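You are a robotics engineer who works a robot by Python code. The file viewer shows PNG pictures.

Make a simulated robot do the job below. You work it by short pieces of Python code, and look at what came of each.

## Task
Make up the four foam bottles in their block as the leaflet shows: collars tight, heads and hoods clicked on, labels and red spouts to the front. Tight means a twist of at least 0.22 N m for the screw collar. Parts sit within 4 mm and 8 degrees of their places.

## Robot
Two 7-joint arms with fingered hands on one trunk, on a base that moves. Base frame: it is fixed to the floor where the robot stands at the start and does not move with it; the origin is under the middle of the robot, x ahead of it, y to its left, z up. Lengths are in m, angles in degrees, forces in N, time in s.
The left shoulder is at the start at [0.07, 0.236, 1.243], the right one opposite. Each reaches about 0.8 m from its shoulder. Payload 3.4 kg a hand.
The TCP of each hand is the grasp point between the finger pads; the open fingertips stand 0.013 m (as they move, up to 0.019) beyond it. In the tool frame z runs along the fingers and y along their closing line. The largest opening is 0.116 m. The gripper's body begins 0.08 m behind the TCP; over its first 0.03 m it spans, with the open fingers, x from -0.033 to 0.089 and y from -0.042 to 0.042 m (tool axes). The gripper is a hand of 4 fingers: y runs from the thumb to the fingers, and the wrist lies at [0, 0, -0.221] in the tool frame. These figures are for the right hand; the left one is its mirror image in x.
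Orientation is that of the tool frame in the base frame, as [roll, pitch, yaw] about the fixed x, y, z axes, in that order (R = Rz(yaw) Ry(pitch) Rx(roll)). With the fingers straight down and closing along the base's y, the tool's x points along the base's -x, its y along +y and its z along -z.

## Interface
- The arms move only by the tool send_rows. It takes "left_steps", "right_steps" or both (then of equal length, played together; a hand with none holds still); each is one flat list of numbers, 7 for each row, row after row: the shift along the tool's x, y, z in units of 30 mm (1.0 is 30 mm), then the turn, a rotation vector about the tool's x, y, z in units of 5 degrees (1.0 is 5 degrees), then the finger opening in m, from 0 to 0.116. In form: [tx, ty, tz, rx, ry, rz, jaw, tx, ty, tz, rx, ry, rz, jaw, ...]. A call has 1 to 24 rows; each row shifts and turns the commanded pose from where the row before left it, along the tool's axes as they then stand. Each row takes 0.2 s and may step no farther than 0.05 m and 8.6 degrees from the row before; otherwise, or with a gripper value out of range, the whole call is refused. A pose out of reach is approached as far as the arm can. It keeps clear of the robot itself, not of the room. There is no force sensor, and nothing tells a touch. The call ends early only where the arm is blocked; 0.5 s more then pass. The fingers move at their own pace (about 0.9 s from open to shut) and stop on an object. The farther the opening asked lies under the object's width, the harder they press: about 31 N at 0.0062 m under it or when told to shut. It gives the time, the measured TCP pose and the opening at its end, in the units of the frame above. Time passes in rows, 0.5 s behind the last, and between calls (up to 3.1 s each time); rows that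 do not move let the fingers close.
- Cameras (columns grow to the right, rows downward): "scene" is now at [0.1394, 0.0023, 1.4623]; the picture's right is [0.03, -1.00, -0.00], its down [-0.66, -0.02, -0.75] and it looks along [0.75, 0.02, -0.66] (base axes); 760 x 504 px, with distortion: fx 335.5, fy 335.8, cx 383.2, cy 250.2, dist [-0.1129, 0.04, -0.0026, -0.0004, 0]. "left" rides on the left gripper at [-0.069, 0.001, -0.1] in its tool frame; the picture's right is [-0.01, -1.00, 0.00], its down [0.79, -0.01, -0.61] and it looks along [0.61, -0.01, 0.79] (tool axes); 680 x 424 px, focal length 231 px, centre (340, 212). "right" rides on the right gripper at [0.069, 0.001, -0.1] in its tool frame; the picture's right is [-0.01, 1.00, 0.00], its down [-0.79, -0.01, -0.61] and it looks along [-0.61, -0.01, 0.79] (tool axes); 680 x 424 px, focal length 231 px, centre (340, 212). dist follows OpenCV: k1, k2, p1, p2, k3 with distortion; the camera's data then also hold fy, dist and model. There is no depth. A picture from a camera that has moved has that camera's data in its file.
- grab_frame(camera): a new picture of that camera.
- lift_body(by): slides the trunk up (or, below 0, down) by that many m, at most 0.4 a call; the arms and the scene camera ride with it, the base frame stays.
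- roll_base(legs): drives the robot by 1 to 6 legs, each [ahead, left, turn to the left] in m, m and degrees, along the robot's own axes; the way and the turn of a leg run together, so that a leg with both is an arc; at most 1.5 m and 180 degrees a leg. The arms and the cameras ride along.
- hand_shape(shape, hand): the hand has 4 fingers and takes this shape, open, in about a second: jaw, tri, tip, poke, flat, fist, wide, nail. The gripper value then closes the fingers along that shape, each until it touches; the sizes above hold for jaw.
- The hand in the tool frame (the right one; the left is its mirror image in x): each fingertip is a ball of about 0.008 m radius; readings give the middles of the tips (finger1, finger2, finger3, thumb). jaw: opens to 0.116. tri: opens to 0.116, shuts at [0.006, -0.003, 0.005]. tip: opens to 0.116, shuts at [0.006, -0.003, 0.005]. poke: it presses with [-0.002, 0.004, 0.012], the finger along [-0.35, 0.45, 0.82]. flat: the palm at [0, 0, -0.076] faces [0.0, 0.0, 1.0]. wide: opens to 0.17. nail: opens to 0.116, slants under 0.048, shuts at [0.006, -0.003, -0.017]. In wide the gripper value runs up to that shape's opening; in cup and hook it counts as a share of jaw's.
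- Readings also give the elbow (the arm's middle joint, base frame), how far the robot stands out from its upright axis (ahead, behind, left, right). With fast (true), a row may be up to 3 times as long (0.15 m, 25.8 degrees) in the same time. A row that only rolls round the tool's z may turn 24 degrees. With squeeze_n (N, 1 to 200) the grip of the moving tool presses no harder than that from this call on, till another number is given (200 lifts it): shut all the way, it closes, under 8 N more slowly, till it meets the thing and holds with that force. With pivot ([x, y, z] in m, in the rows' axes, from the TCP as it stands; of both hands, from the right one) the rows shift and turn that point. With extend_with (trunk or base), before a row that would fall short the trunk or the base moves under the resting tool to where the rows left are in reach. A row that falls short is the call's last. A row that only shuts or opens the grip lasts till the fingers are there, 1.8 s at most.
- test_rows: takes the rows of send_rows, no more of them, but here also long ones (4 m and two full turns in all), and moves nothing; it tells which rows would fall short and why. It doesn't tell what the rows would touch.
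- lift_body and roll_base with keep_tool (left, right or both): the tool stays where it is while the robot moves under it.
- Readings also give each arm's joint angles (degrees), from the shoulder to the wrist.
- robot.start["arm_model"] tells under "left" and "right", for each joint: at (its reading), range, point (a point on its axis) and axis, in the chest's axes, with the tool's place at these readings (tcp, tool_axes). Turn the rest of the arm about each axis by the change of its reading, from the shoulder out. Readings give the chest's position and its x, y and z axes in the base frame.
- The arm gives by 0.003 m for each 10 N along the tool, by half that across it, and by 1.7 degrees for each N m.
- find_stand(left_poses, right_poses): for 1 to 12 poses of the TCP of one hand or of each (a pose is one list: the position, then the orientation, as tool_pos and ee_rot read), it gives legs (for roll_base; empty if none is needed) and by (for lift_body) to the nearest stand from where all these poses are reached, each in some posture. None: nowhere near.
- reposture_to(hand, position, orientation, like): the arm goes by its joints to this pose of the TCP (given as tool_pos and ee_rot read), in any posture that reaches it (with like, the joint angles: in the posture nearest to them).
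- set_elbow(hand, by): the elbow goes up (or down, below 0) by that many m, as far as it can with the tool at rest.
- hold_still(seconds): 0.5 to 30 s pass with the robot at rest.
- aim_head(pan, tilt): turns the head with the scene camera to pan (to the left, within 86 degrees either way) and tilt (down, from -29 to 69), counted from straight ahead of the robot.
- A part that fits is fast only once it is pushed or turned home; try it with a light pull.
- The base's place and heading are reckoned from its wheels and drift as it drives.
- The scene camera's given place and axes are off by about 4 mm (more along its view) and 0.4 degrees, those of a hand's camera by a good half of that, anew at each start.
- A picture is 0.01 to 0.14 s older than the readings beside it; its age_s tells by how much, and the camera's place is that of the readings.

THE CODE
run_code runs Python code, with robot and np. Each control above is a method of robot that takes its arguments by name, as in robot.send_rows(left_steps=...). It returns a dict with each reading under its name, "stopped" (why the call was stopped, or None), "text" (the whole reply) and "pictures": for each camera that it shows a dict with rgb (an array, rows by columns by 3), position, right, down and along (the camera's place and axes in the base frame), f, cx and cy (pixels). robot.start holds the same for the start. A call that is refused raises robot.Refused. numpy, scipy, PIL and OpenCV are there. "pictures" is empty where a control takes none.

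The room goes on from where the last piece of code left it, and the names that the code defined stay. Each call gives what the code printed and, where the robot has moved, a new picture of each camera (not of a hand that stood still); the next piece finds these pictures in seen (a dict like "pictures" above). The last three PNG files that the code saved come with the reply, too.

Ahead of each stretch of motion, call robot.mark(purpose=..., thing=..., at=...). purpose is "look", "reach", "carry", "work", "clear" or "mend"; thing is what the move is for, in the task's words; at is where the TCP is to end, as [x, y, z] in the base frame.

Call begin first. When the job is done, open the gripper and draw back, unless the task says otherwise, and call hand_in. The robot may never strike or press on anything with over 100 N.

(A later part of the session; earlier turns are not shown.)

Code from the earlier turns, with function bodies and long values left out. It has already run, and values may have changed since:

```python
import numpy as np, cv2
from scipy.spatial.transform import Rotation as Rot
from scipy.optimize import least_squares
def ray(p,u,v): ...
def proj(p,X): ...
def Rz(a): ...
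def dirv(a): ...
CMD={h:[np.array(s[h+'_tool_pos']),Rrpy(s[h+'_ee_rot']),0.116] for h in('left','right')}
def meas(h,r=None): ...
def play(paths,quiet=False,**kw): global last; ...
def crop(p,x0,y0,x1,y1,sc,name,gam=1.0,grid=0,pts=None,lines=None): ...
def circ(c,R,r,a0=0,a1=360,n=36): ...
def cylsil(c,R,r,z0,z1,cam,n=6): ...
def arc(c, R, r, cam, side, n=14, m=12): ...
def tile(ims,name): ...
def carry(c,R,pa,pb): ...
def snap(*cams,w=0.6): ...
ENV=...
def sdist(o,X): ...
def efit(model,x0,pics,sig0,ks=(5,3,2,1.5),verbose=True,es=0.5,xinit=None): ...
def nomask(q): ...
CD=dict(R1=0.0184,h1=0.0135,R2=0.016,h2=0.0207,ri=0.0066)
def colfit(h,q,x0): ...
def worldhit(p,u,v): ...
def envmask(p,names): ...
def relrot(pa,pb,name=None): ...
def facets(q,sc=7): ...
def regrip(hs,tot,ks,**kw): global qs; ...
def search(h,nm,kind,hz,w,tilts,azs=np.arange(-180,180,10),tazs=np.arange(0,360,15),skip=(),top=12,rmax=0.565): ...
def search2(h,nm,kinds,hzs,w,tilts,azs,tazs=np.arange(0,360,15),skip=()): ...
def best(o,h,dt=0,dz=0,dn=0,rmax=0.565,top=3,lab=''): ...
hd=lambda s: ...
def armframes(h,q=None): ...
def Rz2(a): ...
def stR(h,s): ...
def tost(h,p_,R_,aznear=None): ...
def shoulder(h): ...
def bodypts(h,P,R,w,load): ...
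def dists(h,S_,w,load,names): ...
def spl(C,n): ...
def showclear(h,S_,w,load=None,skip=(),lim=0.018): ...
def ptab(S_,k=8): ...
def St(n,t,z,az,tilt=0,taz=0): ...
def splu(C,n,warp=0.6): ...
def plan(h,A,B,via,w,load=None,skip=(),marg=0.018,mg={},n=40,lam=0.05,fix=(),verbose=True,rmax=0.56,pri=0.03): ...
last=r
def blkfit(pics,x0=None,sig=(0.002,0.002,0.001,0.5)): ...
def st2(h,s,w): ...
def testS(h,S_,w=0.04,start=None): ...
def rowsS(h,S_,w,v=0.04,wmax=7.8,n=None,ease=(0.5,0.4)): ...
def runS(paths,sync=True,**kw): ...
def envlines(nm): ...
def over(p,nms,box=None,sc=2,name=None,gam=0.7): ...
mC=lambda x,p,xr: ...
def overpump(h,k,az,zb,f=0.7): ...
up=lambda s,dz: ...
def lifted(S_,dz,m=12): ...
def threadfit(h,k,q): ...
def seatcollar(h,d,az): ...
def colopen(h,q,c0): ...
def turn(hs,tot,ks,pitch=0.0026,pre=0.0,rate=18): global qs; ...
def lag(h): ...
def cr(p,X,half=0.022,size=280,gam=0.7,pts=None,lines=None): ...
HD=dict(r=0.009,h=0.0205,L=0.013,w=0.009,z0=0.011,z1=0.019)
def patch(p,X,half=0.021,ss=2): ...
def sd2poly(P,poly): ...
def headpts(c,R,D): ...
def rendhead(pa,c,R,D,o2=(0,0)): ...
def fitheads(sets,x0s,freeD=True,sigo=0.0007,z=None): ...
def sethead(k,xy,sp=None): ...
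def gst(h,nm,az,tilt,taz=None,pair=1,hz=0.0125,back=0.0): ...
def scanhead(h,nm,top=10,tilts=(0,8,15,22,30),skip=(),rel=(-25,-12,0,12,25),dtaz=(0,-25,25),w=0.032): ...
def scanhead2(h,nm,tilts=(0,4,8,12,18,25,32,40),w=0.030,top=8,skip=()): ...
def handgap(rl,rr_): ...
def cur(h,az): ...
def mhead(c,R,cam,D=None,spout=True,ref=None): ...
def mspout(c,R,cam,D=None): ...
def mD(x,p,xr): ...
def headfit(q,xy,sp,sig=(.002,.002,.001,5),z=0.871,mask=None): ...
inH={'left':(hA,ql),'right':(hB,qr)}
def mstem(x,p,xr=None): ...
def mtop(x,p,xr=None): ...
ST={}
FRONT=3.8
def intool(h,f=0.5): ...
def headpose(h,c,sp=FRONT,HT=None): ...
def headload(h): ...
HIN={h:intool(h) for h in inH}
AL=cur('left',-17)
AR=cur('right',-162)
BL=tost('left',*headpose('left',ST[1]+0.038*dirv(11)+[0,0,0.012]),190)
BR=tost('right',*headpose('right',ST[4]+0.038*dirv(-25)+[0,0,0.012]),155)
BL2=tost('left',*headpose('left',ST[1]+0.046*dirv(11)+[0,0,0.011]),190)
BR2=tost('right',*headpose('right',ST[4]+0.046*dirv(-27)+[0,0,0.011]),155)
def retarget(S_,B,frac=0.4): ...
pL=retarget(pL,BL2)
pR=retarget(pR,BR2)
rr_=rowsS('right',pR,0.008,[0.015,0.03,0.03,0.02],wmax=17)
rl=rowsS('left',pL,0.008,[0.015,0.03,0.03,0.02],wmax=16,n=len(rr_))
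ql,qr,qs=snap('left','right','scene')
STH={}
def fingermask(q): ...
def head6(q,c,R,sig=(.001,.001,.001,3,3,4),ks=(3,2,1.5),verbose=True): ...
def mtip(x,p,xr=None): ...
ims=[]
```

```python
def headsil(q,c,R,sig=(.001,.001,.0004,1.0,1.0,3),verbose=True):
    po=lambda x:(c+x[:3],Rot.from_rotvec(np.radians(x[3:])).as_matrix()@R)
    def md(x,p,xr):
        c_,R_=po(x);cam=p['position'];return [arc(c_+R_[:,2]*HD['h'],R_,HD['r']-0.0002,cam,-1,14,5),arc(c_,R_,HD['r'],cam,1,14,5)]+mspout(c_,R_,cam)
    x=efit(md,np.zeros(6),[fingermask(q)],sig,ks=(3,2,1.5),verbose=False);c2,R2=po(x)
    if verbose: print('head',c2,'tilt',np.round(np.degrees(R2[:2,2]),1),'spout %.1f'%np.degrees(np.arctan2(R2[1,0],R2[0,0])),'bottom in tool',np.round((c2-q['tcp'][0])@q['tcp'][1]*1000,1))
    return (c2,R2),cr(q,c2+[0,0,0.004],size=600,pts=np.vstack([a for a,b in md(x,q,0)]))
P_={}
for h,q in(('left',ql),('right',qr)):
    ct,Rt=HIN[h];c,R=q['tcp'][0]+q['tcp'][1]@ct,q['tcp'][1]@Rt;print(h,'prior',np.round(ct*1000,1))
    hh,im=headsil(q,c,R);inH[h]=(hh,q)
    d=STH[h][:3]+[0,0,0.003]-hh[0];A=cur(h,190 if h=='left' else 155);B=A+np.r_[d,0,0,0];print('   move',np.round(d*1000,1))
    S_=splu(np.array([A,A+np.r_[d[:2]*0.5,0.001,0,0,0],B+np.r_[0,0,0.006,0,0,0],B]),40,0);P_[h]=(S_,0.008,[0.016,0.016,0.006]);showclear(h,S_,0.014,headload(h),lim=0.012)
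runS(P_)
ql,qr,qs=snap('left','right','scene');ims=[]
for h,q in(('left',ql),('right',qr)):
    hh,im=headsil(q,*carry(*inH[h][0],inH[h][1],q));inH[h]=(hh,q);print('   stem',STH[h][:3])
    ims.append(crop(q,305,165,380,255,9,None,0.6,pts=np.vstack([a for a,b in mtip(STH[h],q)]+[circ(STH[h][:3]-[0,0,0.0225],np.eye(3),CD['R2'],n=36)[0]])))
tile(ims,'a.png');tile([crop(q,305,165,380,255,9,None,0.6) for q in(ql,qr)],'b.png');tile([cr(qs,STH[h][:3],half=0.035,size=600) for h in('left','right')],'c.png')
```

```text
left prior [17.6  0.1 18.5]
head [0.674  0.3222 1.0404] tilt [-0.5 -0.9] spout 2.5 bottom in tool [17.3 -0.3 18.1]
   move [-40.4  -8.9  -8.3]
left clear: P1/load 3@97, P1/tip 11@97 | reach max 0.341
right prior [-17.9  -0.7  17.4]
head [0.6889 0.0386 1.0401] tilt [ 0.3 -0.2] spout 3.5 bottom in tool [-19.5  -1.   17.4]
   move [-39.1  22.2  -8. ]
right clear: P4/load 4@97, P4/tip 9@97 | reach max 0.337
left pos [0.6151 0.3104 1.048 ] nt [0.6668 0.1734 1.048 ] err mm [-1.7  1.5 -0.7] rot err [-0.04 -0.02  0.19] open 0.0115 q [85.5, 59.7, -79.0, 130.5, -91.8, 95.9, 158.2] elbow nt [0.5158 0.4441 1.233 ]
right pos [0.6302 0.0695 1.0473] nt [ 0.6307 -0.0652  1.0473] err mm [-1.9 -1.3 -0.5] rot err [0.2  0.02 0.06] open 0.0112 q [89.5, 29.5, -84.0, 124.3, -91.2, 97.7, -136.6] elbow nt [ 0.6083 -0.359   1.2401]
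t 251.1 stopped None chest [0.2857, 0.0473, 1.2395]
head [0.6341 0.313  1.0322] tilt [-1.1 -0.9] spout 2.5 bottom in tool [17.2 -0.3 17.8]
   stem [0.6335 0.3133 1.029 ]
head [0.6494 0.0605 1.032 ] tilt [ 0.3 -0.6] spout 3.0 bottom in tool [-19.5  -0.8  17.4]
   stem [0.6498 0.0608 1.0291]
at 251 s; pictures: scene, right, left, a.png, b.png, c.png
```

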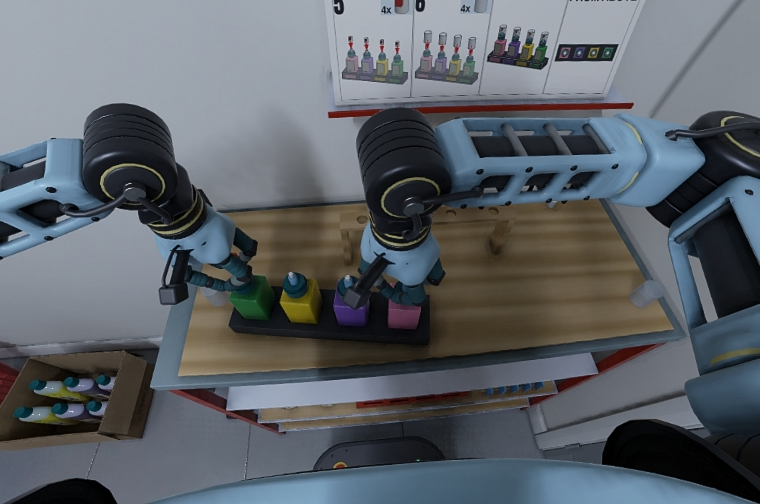

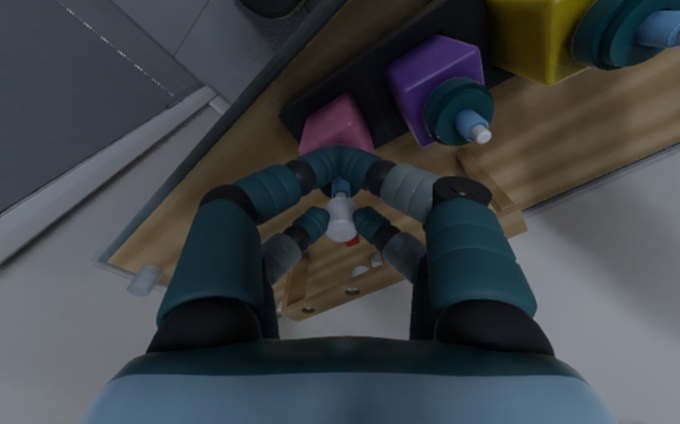

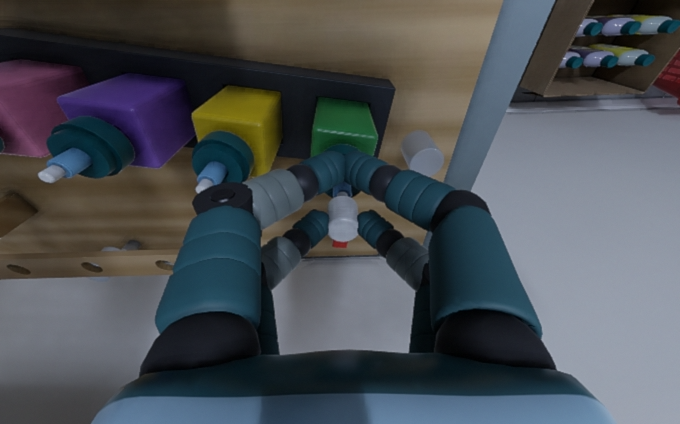

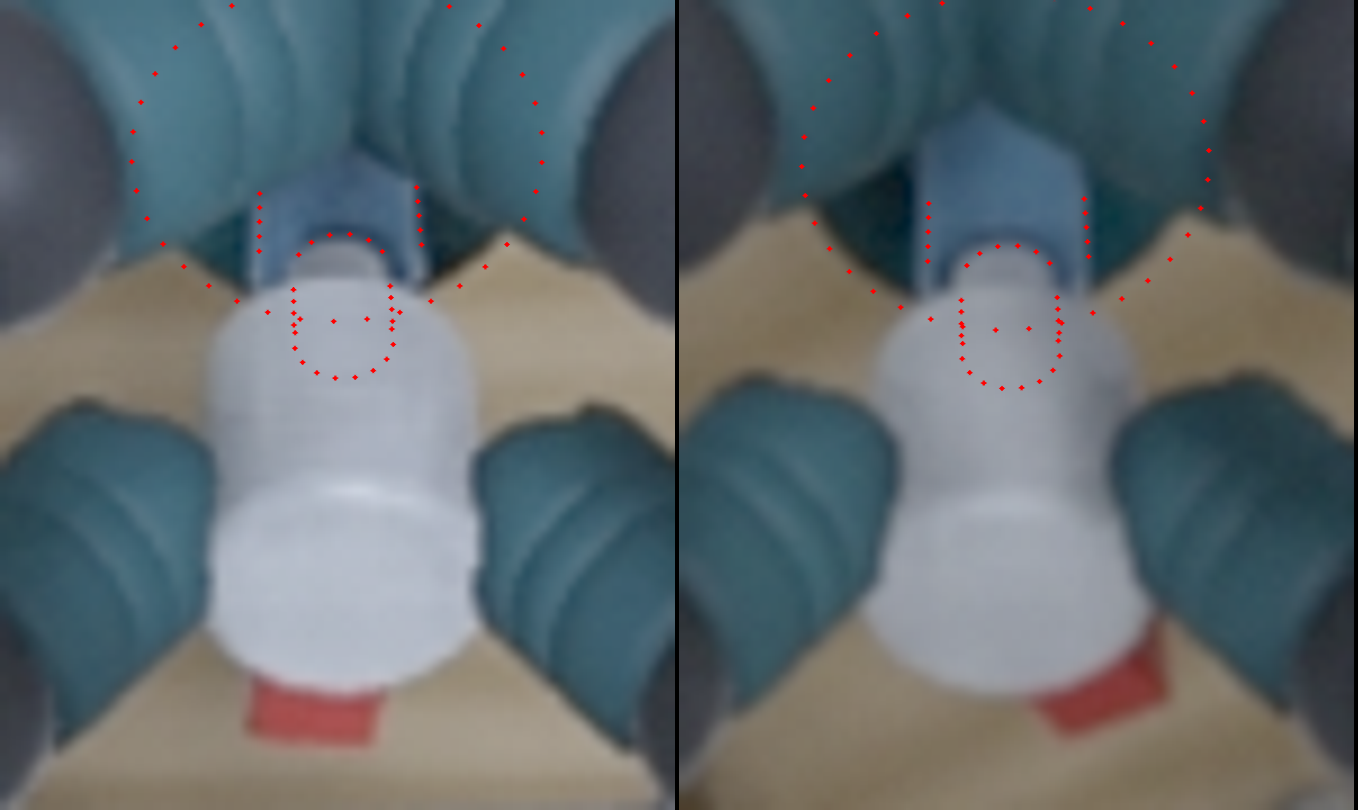

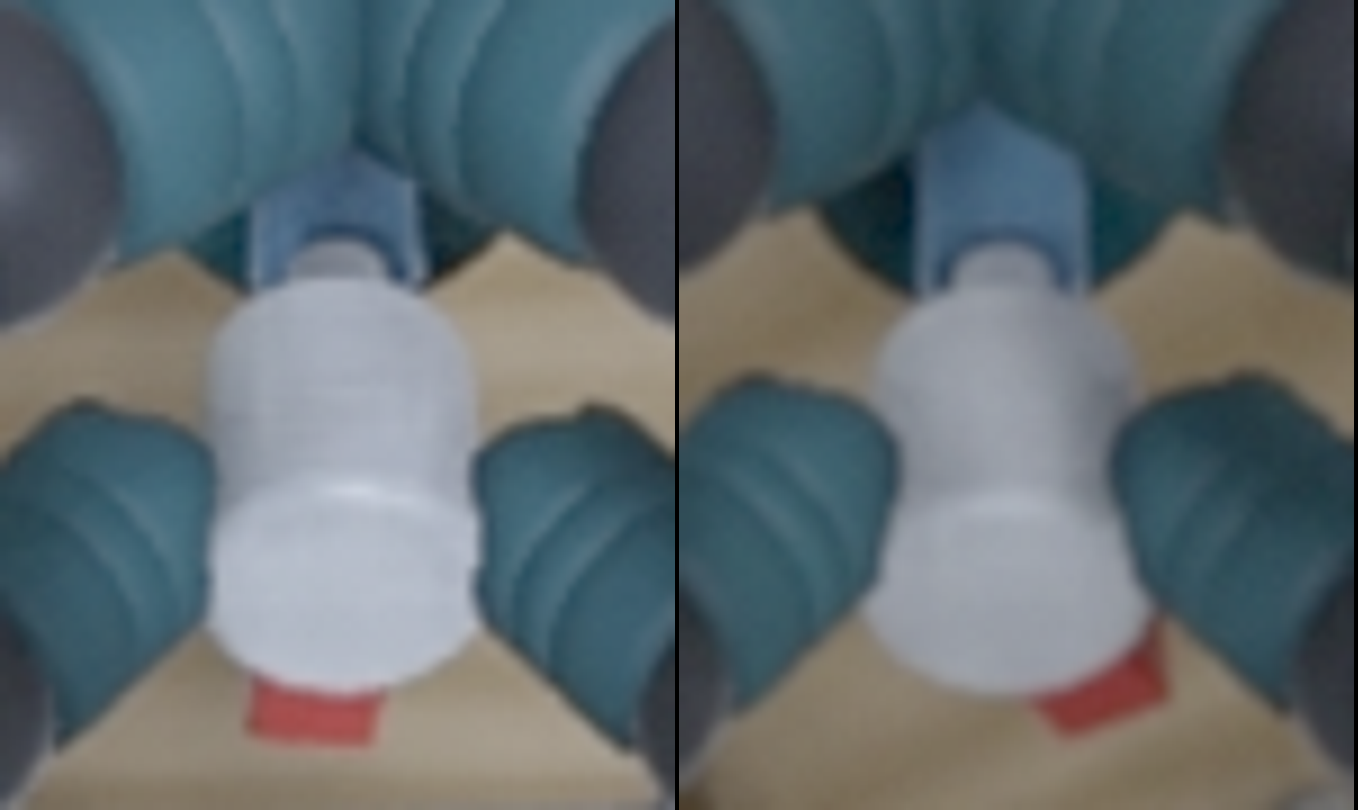

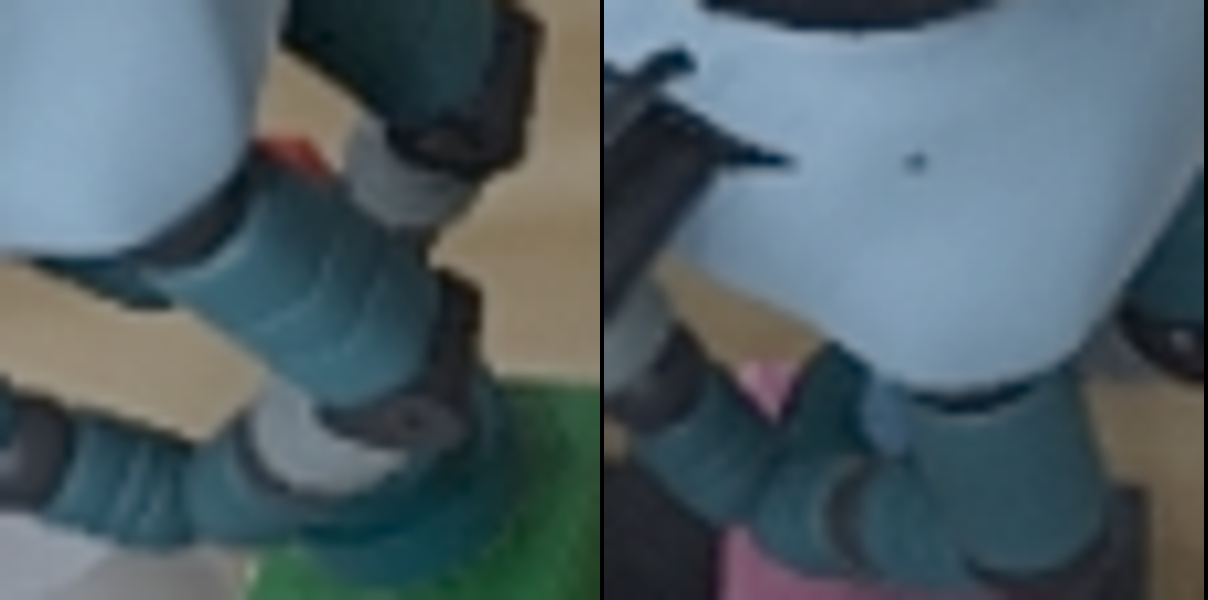

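```python
def stemwin(h,q,x0):
    def md(x,p,xr):
        c=np.r_[x,x0[2]];cam=p['position'];R=np.eye(3)
        return [arc(c-[0,0,0.0085],R,0.0035,cam,1,7,35)]+cylsil(c,R,0.0063,-0.0145,-0.0095,cam,5)
    x=efit(md,x0[:2],[nomask(q)],[.001,.001],ks=(2,1.5),verbose=False);d=np.r_[x,x0[2]]-inH[h][0][0]
    print(h,'stem',x,'stem - head bottom, tool axes',np.round(d@CMD[h][1]*1000,1));return d,crop(q,315,172,370,222,12,None,0.6,pts=np.vstack([a for a,b in md(x,q,0)]))
D_={};ims=[]
for h,q in(('left',ql),('right',qr)): D_[h],im=stemwin(h,q,STH[h][:3]);ims.append(im)
tile(ims,'a.png')
```

```text
left stem [0.6342 0.3131] stem - head bottom, tool axes [-0.2 -0.   3.1]
right stem [0.6496 0.0605] stem - head bottom, tool axes [ 0.1 -0.   2.9]
at 251 s; pictures: a.png
```

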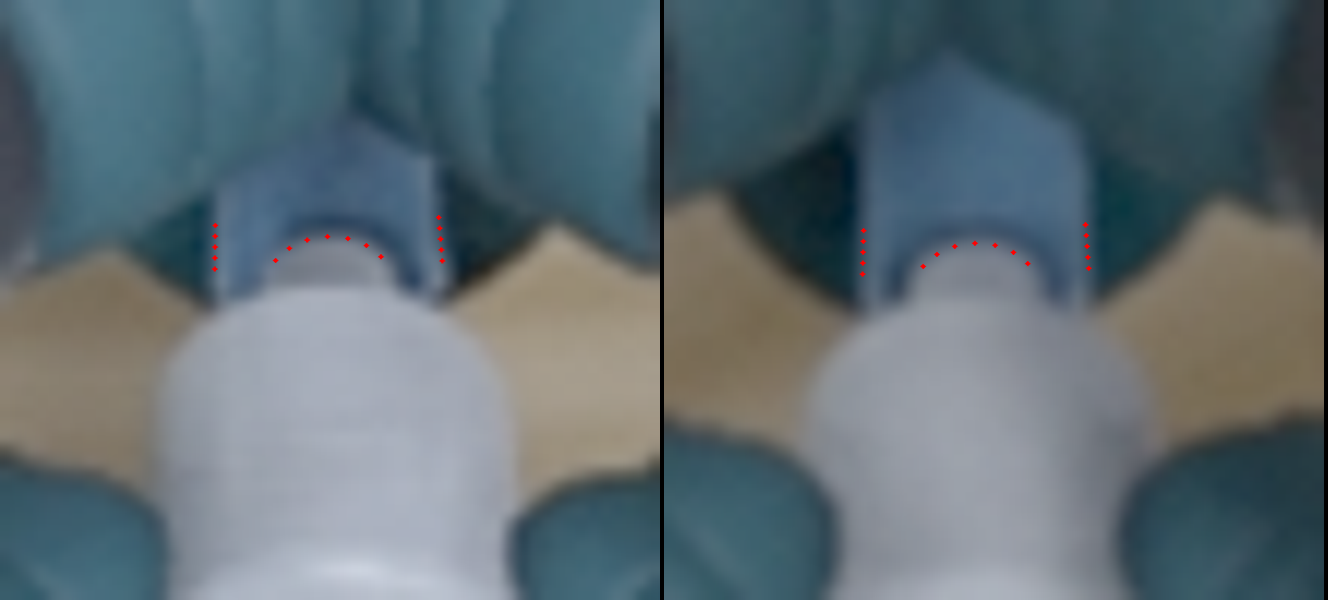

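```python
REF={'left':(ql,CMD['left'][0].copy(),inH['left']),'right':(qr,CMD['right'][0].copy(),inH['right'])}
def zdrop(h,qa,qb):
    # true camera shift between two pictures, from the near, still things (neighbour bottles, block, table)
    g=lambda p:cv2.GaussianBlur(cv2.cvtColor(p['rgb'],cv2.COLOR_RGB2GRAY).astype(np.float32),(0,0),0.8)
    def nrm(a): a=np.log(a+8);a=a-cv2.GaussianBlur(a,(0,0),8);return np.clip(128+a*250,0,255).astype(np.uint8)
    A,B=nrm(g(qa)),nrm(g(qb));m=qa['mask']|qb['mask'];m[60:,290:400]=True;m=cv2.dilate(m.astype(np.uint8),np.ones((13,13)))==0
    f=cv2.goodFeaturesToTrack(A,300,0.02,7,mask=m.astype(np.uint8),blockSize=5)
    names=[k for k in ENV if k not in('ledge',)];X=[]
    O=np.array([ray(qa,*a)[1] for a in f[:,0]]);O/=np.linalg.norm(O,axis=1)[:,None];t=np.full(len(O),0.03)
    for _ in range(60):
        P=qa['position']+O*t[:,None];d=np.minimum(np.min([sdist(o,P) for k in names for o in ENV[k]],0)-0.001,P[:,2]);t=np.minimum(t+np.maximum(d,0),4)
    X=qa['position']+O*t[:,None];dp=qb['position']-qa['position'];f0=np.array(proj(qb,X),np.float32)[:,None]
    f2,s,e=cv2.calcOpticalFlowPyrLK(A,B,f,f0.copy(),winSize=(13,13),maxLevel=1,flags=cv2.OPTFLOW_USE_INITIAL_FLOW);ok=s[:,0]>0;X=X[ok];U=f2[ok,0]
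    def res(z):
        q=dict(qa);q['position']=qa['position']+z[:3];Q=Rot.from_rotvec(z[3:]).as_matrix()
        for k in('right','down','along'): q[k]=Q@qa[k]
        r_=(proj(q,X)-U).ravel();return np.r_[np.sign(r_)*0.3*np.sqrt(np.log1p((r_/0.3)**2))/0.2,(z[:3]-dp)/0.004]
    o=least_squares(res,np.r_[dp,0,0,0],x_scale=[.001]*6);Q=Rot.from_rotvec(o.x[3:]).as_matrix()
    q=dict(qb);q['position']=qa['position']+o.x[:3]
    for k in('right','down','along'): q[k]=Q@qa[k]
    q['tcp']=(q['position']+Q@(qa['tcp'][0]-qa['position']),Q@qa['tcp'][1]);return q
def press(hs,dzs,**kw):
    P_={h:[[CMD[h][0]+[0,0,-z],CMD[h][1],CMD[h][2]] for z in np.cumsum(dzs)] for h in hs};play(P_,quiet=True,**kw);return pstate(hs)
def pstate(hs):
    ims=[];out={}
    for h in hs:
        q0,p0,(hh0,_)=REF[h];q=zdrop(h,q0,snap(h)[0]);cmd=(CMD[h][0]-p0)*1000;act=(q['tcp'][0]-q0['tcp'][0])*1000
        print(h,'cmd dz %.1f'%cmd[2],'seen',np.round(act,1),'reading err',np.round((meas(h)[0]-CMD[h][0])*1000,1),'force ~%.0f N'%((act[2]-cmd[2])/0.3),'tips',last[h+'_fingertips'][1:3])
        hh,im=headsil(q,*carry(*inH[h][0],inH[h][1],q),sig=(.0004,.0004,.002,1,1,3));inH[h]=(hh,q);ims.append(crop(q,305,165,380,255,8,None,0.6));out[h]=q
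    tile(ims,'a.png');return out
robot.mark(purpose='work',thing='press heads onto the green and pink pump stems',at=[float(v) for v in CMD['right'][0]-[0,0,0.012]])
o=press(['left','right'],[0.002,0.0025,0.002])
```

```text
left cmd dz -6.5 seen [-0.8 -0.2 -4.7] reading err [-3.7 -0.   1.3] force ~6 N tips [[0.0192, 0.0138, 0.0036], [0.0192, -0.0152, 0.0035]]
head [0.6332 0.3129 1.0279] tilt [-1.2 -1.2] spout 2.1 bottom in tool [17.  -0.4 17.5]
right cmd dz -6.5 seen [-0.2 -0.3 -2. ] reading err [-2.8 -2.1  3.3] force ~15 N tips [[-0.0189, 0.0129, 0.0042], [-0.0191, -0.0133, 0.0039]]
head [0.6493 0.0603 1.0311] tilt [ 0.6 -0. ] spout 3.3 bottom in tool [-19.5  -0.8  16.3]
at 252 s; pictures: scene, left, a.png
```

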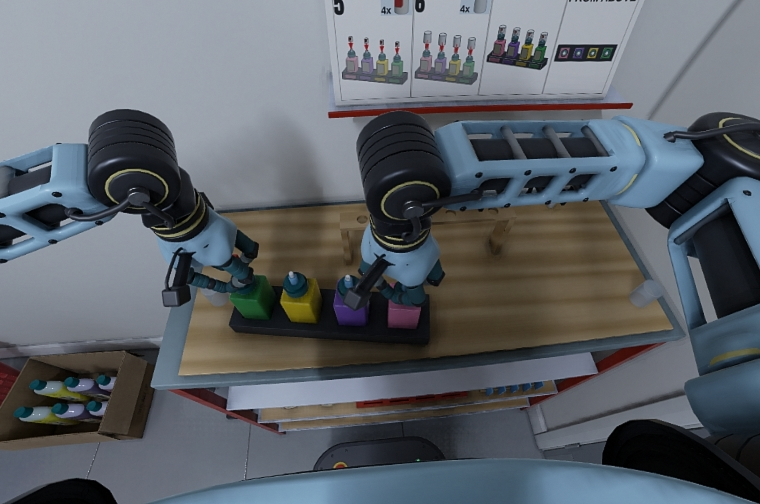

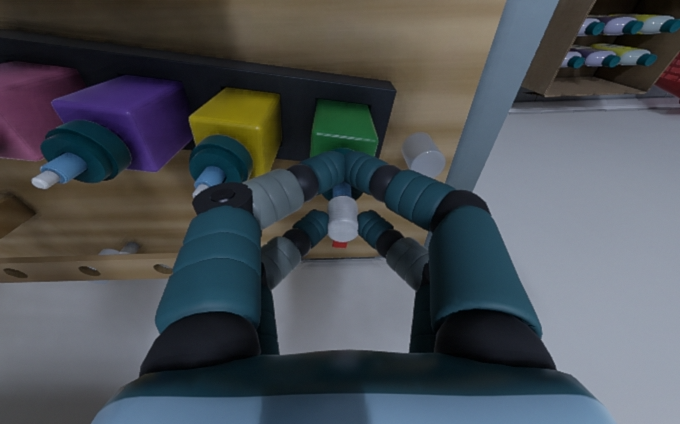

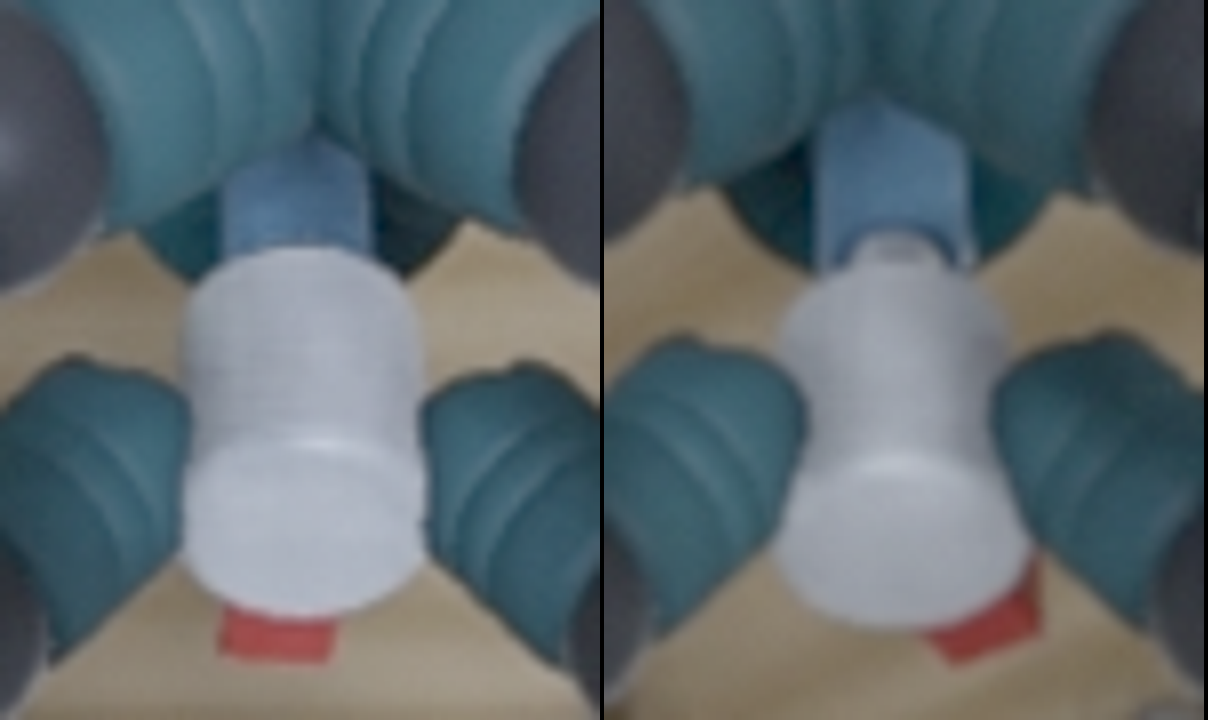

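```python
h='right';p_,R_,j=CMD[h];dx=np.r_[R_[:2,0],0]*0.0014
robot.mark(purpose='mend',thing='head for the pink bottle',at=[float(v) for v in p_+dx])
play({h:[[p_+[0,0,0.0035],R_,j],[p_+dx+[0,0,0.0055],R_,j]]},quiet=True)
o=pstate(['right']);d,im=stemwin('right',o['right'],STH['right'][:3]);tile([im],'b.png')
```

```text
right cmd dz -1.0 seen [-1.2  0.4 -0.4] reading err [-1.3 -2.3 -0.6] force ~2 N tips [[-0.0189, 0.0129, 0.0042], [-0.0191, -0.0133, 0.0039]]
head [0.6481 0.061  1.0319] tilt [1.  0.3] spout 2.8 bottom in tool [-19.3  -0.8  17.1]
right stem [0.6498 0.0603] stem - head bottom, tool axes [-1.7  0.1  2.9]
at 253 s; pictures: scene, a.png, b.png
```

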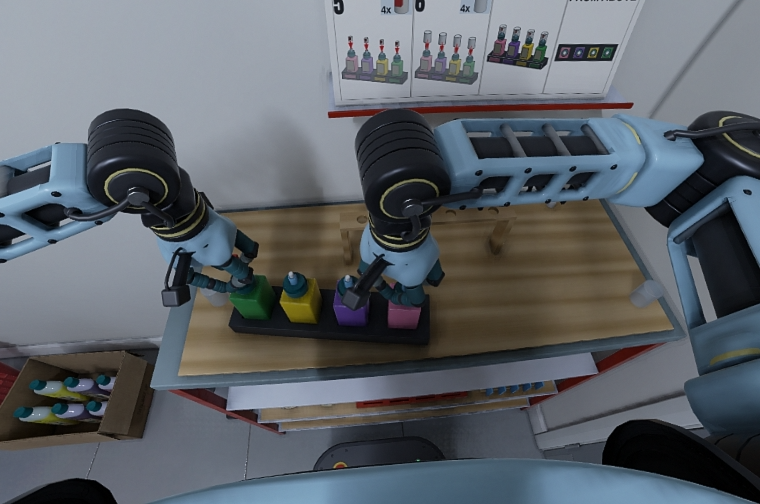

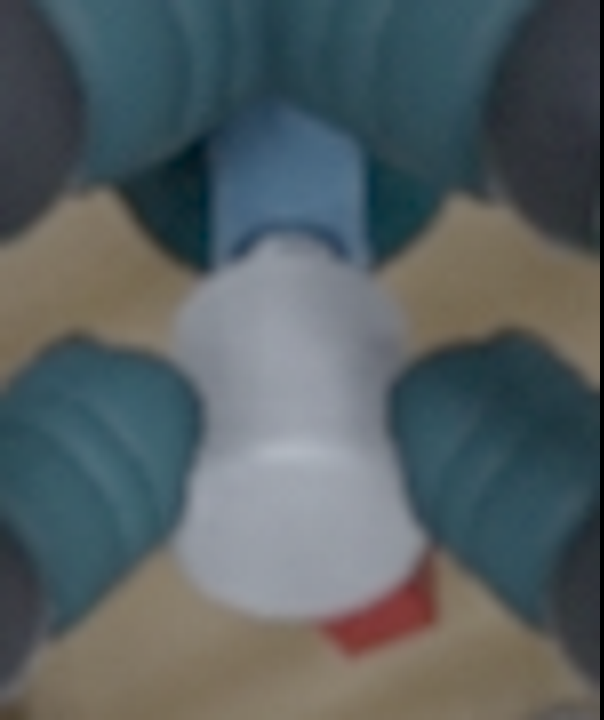

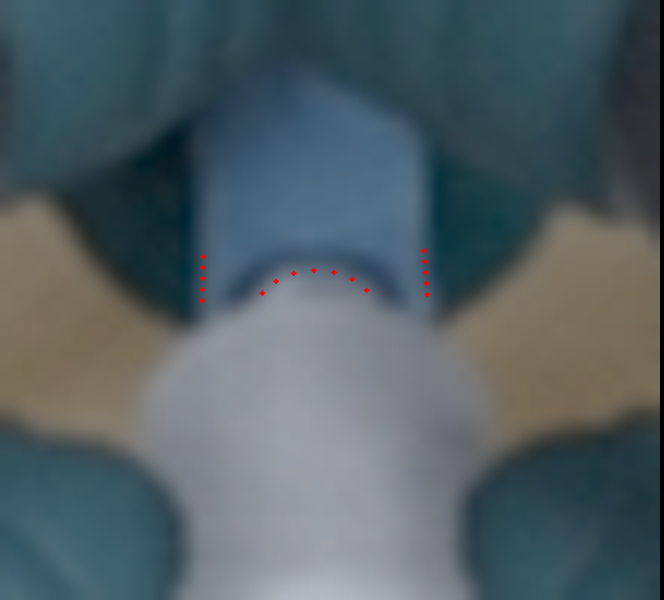

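```python
robot.mark(purpose='work',thing='press heads onto the green and pink pump stems',at=[float(v) for v in CMD['right'][0]-[0,0,0.008]])
def press2(d,**kw):
    P_={h:[[CMD[h][0]+[0,0,-z],CMD[h][1],CMD[h][2]] for z in np.cumsum(v)] for h,v in d.items()};play(P_,quiet=True,**kw);return pstate(list(d))
o=press2({'left':[0.001,0.001,0.001],'right':[0.002,0.002,0.0015]})
```

```text
left cmd dz -9.5 seen [-0.  -0.4 -6.7] reading err [-3.1  0.8  2.8] force ~9 N tips [[0.0192, 0.0138, 0.0036], [0.0192, -0.0152, 0.0035]]
head [0.634  0.3128 1.0263] tilt [-1.  -1.2] spout 1.6 bottom in tool [17.  -0.6 17.2]
right cmd dz -6.5 seen [-1.5  0.4 -4.1] reading err [-2.4 -0.7  1.7] force ~8 N tips [[-0.0189, 0.0129, 0.0042], [-0.0191, -0.0133, 0.0039]]
head [0.6478 0.0611 1.0288] tilt [0.9 0.4] spout 2.9 bottom in tool [-19.3  -0.8  16.4]
at 254 s; pictures: scene, right, a.png
```

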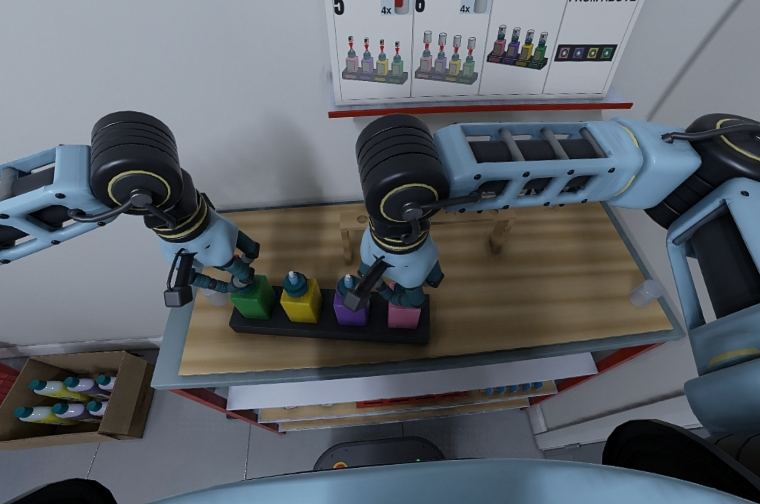

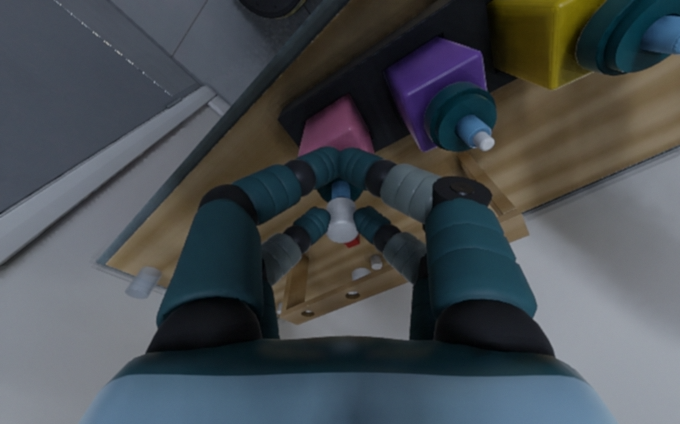

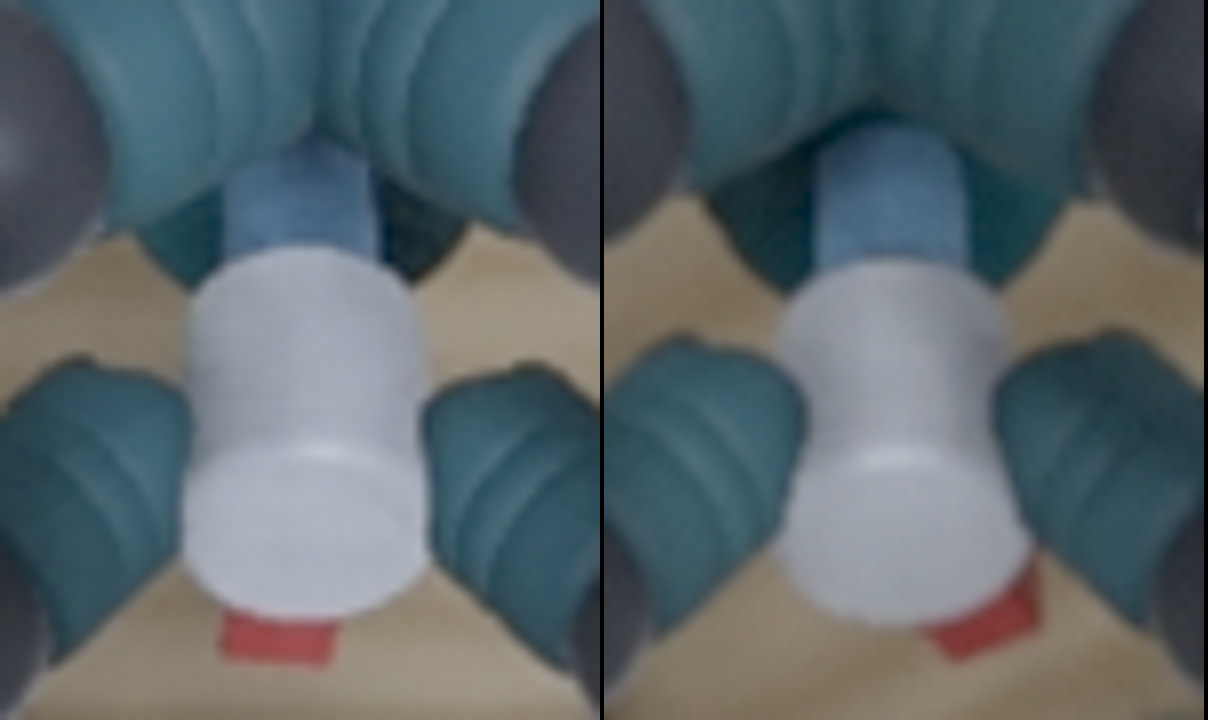

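```python
o=press2({'left':[0.0013,0.0014,0.0013],'right':[0.0017,0.0017,0.0016]})
```

```text
left cmd dz -13.5 seen [ -0.5  -0.2 -10.5] reading err [-3.1  1.1  2.3] force ~10 N tips [[0.019, 0.0129, 0.0042], [0.0192, -0.0152, 0.0035]]
head [0.6335 0.3131 1.023 ] tilt [-1.2 -1.5] spout 1.9 bottom in tool [17.1 -0.7 16.6]
right cmd dz -11.5 seen [-1.8  0.6 -6.8] reading err [-2.4 -0.9  3.3] force ~16 N tips [[-0.0189, 0.0129, 0.0042], [-0.0191, -0.0133, 0.0039]]
head [0.6478 0.0614 1.0269] tilt [-0.2  0. ] spout 2.9 bottom in tool [-19.5  -0.6  15.7]
at 255 s; pictures: scene, left, a.png
```

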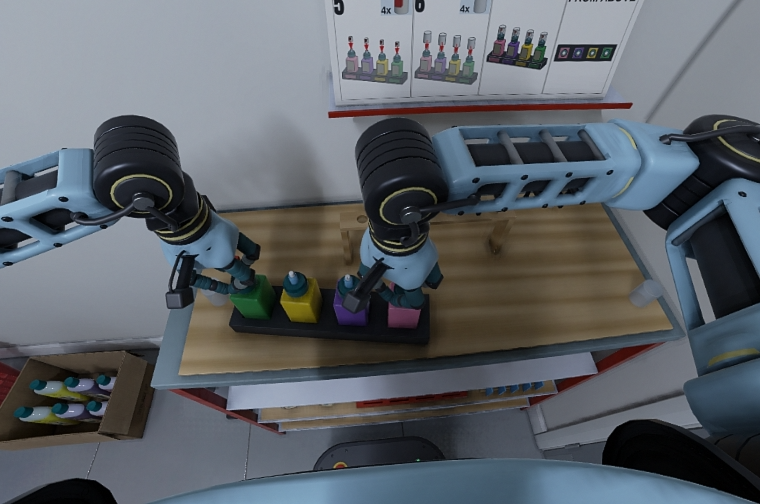

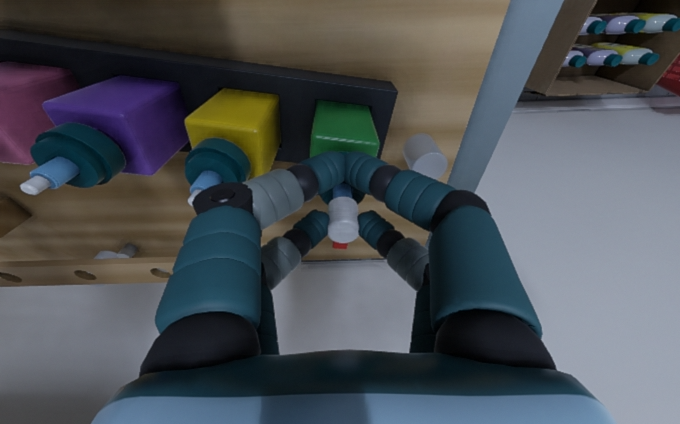

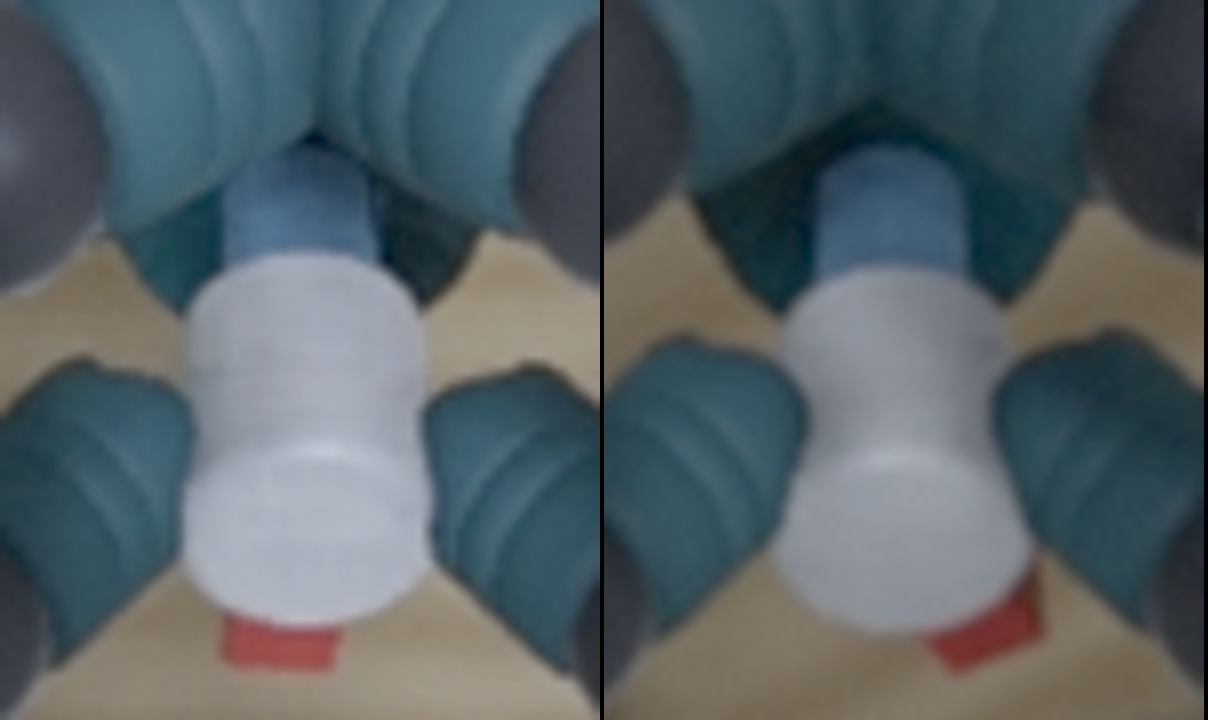

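```python
def headH(h,q,k,H0=0.017,verbose=True):
    (c,R),_=inH[h]
    def md(x,p,xr):
        cam=p['position'];Rb=Rot.from_rotvec(np.radians([x[4],x[5],0])).as_matrix();z=Rb[:,2];t=x[:3]
        return [arc(t,Rb,0.0064,cam,1,8,35),arc(t+z*x[3],Rb,HD['r'],cam,1,12,20),arc(t+z*(x[3]+HD['h']),Rb,HD['r']-0.0002,cam,-1,12,20)]+cylsil(t,Rb,0.0063,0.005,0.009,cam,4)
    x=efit(md,np.r_[c[:2],c[2]-H0,H0,0,0],[nomask(q)],[.001,.001,.0015,.004,0.7,0.7],ks=(4,3,2,1.5),verbose=False)
    if verbose: print('   ',h,'head bottom above collar top %.1f mm'%(x[3]*1000),'collar top z %.4f'%x[2])
    return x,crop(q,305,165,380,255,8,None,0.6,pts=np.vstack([a for a,b in md(x,q,0)]))
PH={'left':[],'right':[]}
def logH(o,ks):
    ims=[]
    for h,q in o.items():
        x,im=headH(h,q,ks[h],PH[h][-1][0] if PH[h] else 0.018);PH[h].append((x[3],q));ims.append(im)
    tile(ims,'a.png')
KS={'left':1,'right':4};logH(o,KS)
o=press2({'left':[0.001,0.001,0.001],'right':[0.001,0.001,0.001]},squeeze_n=24);logH(o,KS)
```

```text
left head bottom above collar top 17.0 mm collar top z 1.0061
    right head bottom above collar top 18.6 mm collar top z 1.0078
left cmd dz -16.5 seen [ -0.6  -0.8 -12.5] reading err [-2.3  0.5  3.6] force ~13 N tips [[0.019, 0.0129, 0.0042], [0.0192, -0.0152, 0.0035]]
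head [0.6333 0.3128 1.0213] tilt [-1.4 -1.4] spout 2.1 bottom in tool [17.1 -0.9 16.3]
right cmd dz -14.5 seen [ -2.    0.8 -10.5] reading err [-2.1 -0.7  2.5] force ~13 N tips [[-0.0192, 0.0118, 0.0029], [-0.0191, -0.0133, 0.0039]]
head [0.6476 0.0615 1.0235] tilt [-0.7  0.3] spout 2.2 bottom in tool [-19.6  -0.6  15.5]
    left head bottom above collar top 17.4 mm collar top z 1.0041
    right head bottom above collar top 15.3 mm collar top z 1.0072
at 256 s; pictures: scene, right, a.png
```

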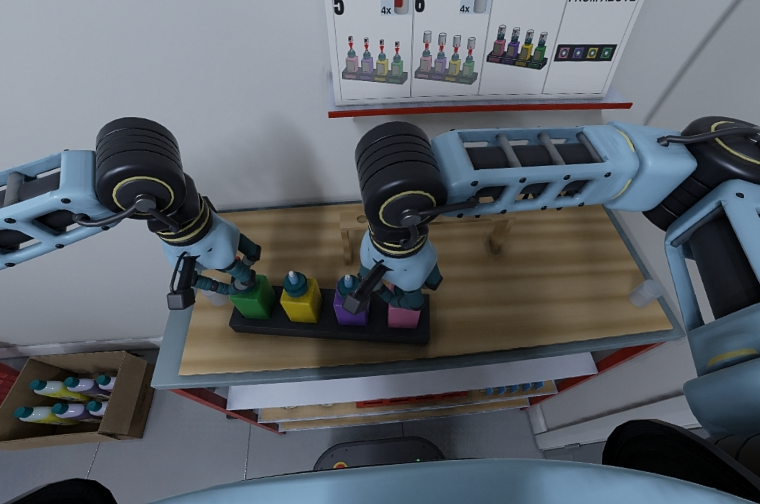

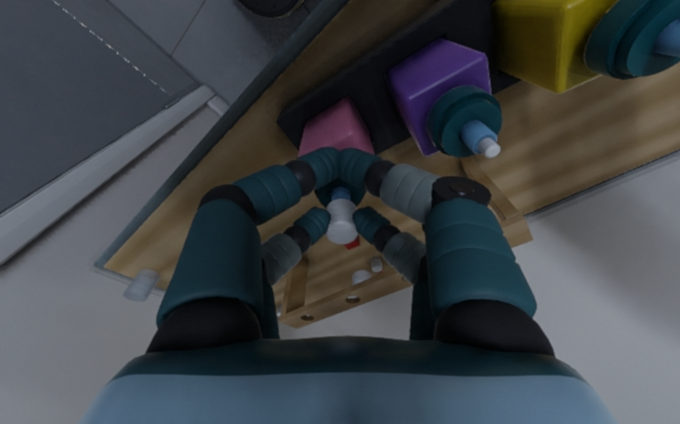

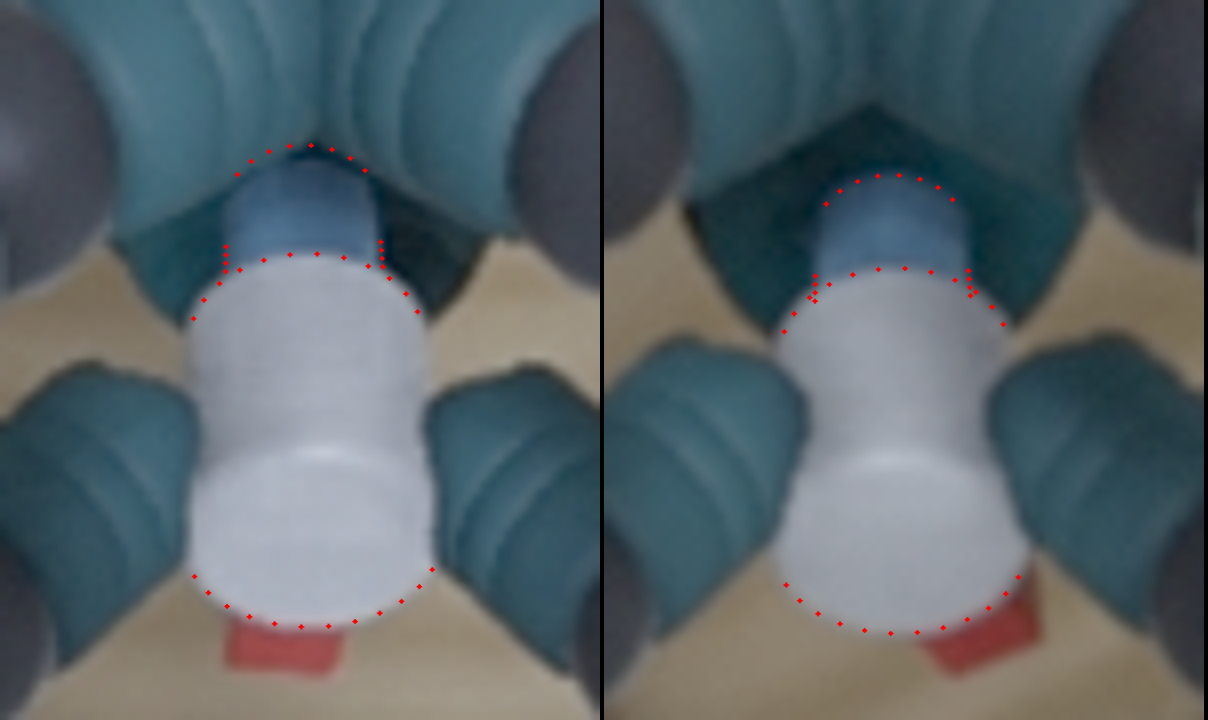

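```python
def bluelen(q):
    a=q['rgb'].astype(float);u0=int(round(proj(q,inH[q['cam']][0][0])[0]));col=cv2.resize(a[178:206,u0-2:u0+3].mean(1)[:,None],(1,280),interpolation=cv2.INTER_CUBIC)[:,0]
    lum=col.mean(1);g=np.gradient(cv2.GaussianBlur(np.log(lum[:,None]+5),(0,0),3)[:,0]);gr=np.gradient(cv2.GaussianBlur(col[:,:1],(0,0),3)[:,0]);j=gr.argmax();i=g[:j-50].argmax();return (j-i)/10,178+i/10,178+j/10
o=press2({'left':[0.001,0.001,0.001],'right':[0.001,0.001,0.001]});logH(o,KS)
for h in PH: print(h,[np.round(bluelen(q),1) for a,q in PH[h]])
```

```text
left cmd dz -19.5 seen [ -0.5  -0.9 -13.6] reading err [-3.3 -1.1  5.4] force ~20 N tips [[0.019, 0.0129, 0.0042], [0.0192, -0.0152, 0.0035]]
head [0.6335 0.3127 1.021 ] tilt [-1.6 -1.3] spout 2.1 bottom in tool [17.1 -0.9 15.7]
right cmd dz -17.5 seen [ -1.8   0.7 -11.7] reading err [-2.7 -1.   2.5] force ~19 N tips [[-0.0192, 0.0118, 0.0029], [-0.0191, -0.0133, 0.0039]]
head [0.6478 0.0614 1.0228] tilt [-1.   0.2] spout 2.9 bottom in tool [-19.7  -0.7  15. ]
    left head bottom above collar top 16.9 mm collar top z 1.0042
    right head bottom above collar top 14.7 mm collar top z 1.0076
left [array([ 12.5, 184.2, 196.7]), array([ 11.8, 185. , 196.8]), array([ 12.2, 185.5, 197.7])]
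right [array([ 15. , 183.4, 198.4]), array([ 12.1, 186.5, 198.6]), array([ 11.6, 187.3, 198.9])]
at 257 s; pictures: scene, a.png
```

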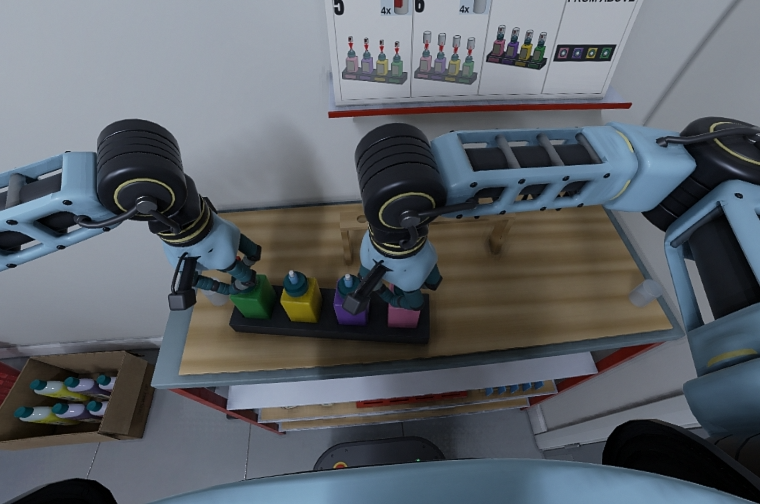

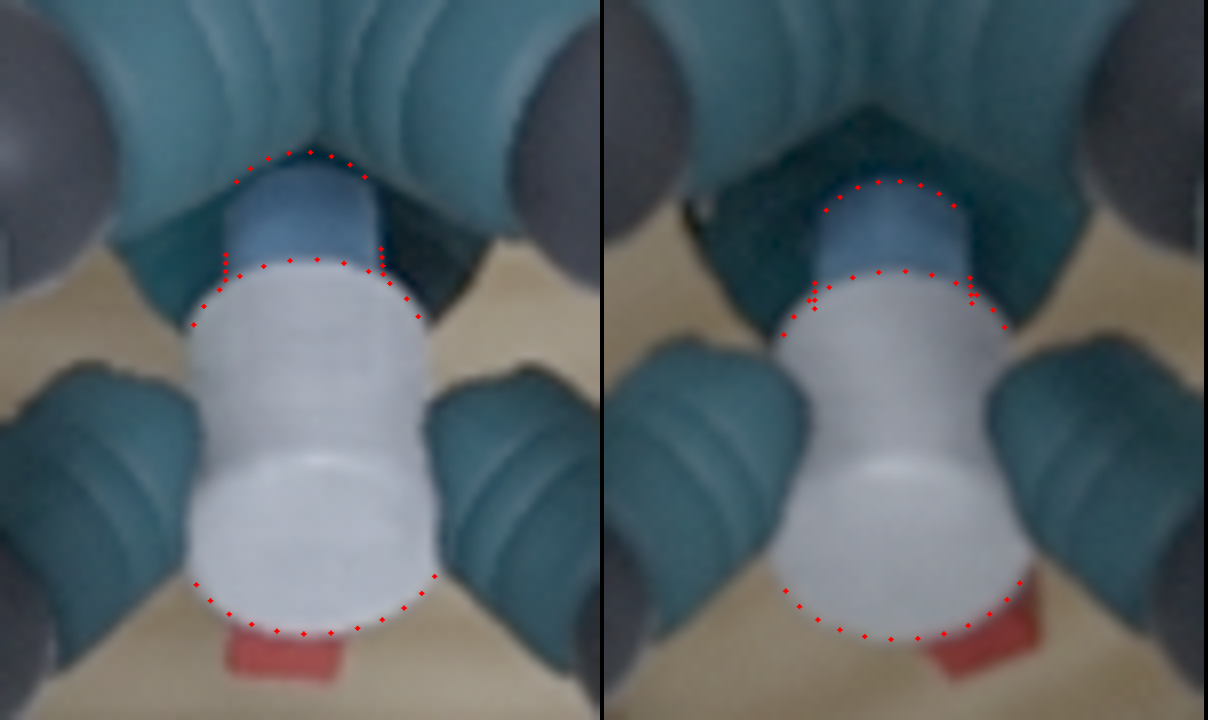

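```python
o=press2({'left':[0.0018,0.0017],'right':[0.0018,0.0017]},squeeze_n=30);logH(o,KS)
for h in PH: print(h,[np.round(bluelen(q),1) for a,q in PH[h]])
```

```text
left cmd dz -23.0 seen [ -0.7  -0.8 -14.5] reading err [-3.   0.4  7.9] force ~28 N tips [[0.0196, 0.0132, 0.0033], [0.0184, -0.0154, 0.0027]]
head [0.6335 0.3127 1.0208] tilt [-1.9 -1.5] spout 2.3 bottom in tool [17.2 -0.8 15.1]
right cmd dz -21.0 seen [ -2.    0.4 -12.3] reading err [-1.4 -0.9  7.3] force ~29 N tips [[-0.0192, 0.0118, 0.0029], [-0.0197, -0.0139, 0.0024]]
head [0.6477 0.0612 1.0233] tilt [-1.2  0.9] spout 3.1 bottom in tool [-19.8  -0.5  14. ]
    left head bottom above collar top 15.1 mm collar top z 1.0058
    right head bottom above collar top 14.7 mm collar top z 1.0079
left [array([ 12.5, 184.2, 196.7]), array([ 11.8, 185. , 196.8]), array([ 12.2, 185.5, 197.7]), array([ 12.4, 185.8, 198.2])]
right [array([ 15. , 183.4, 198.4]), array([ 12.1, 186.5, 198.6]), array([ 11.6, 187.3, 198.9]), array([ 12.1, 188.4, 200.5])]
at 258 s; pictures: scene, a.png
```

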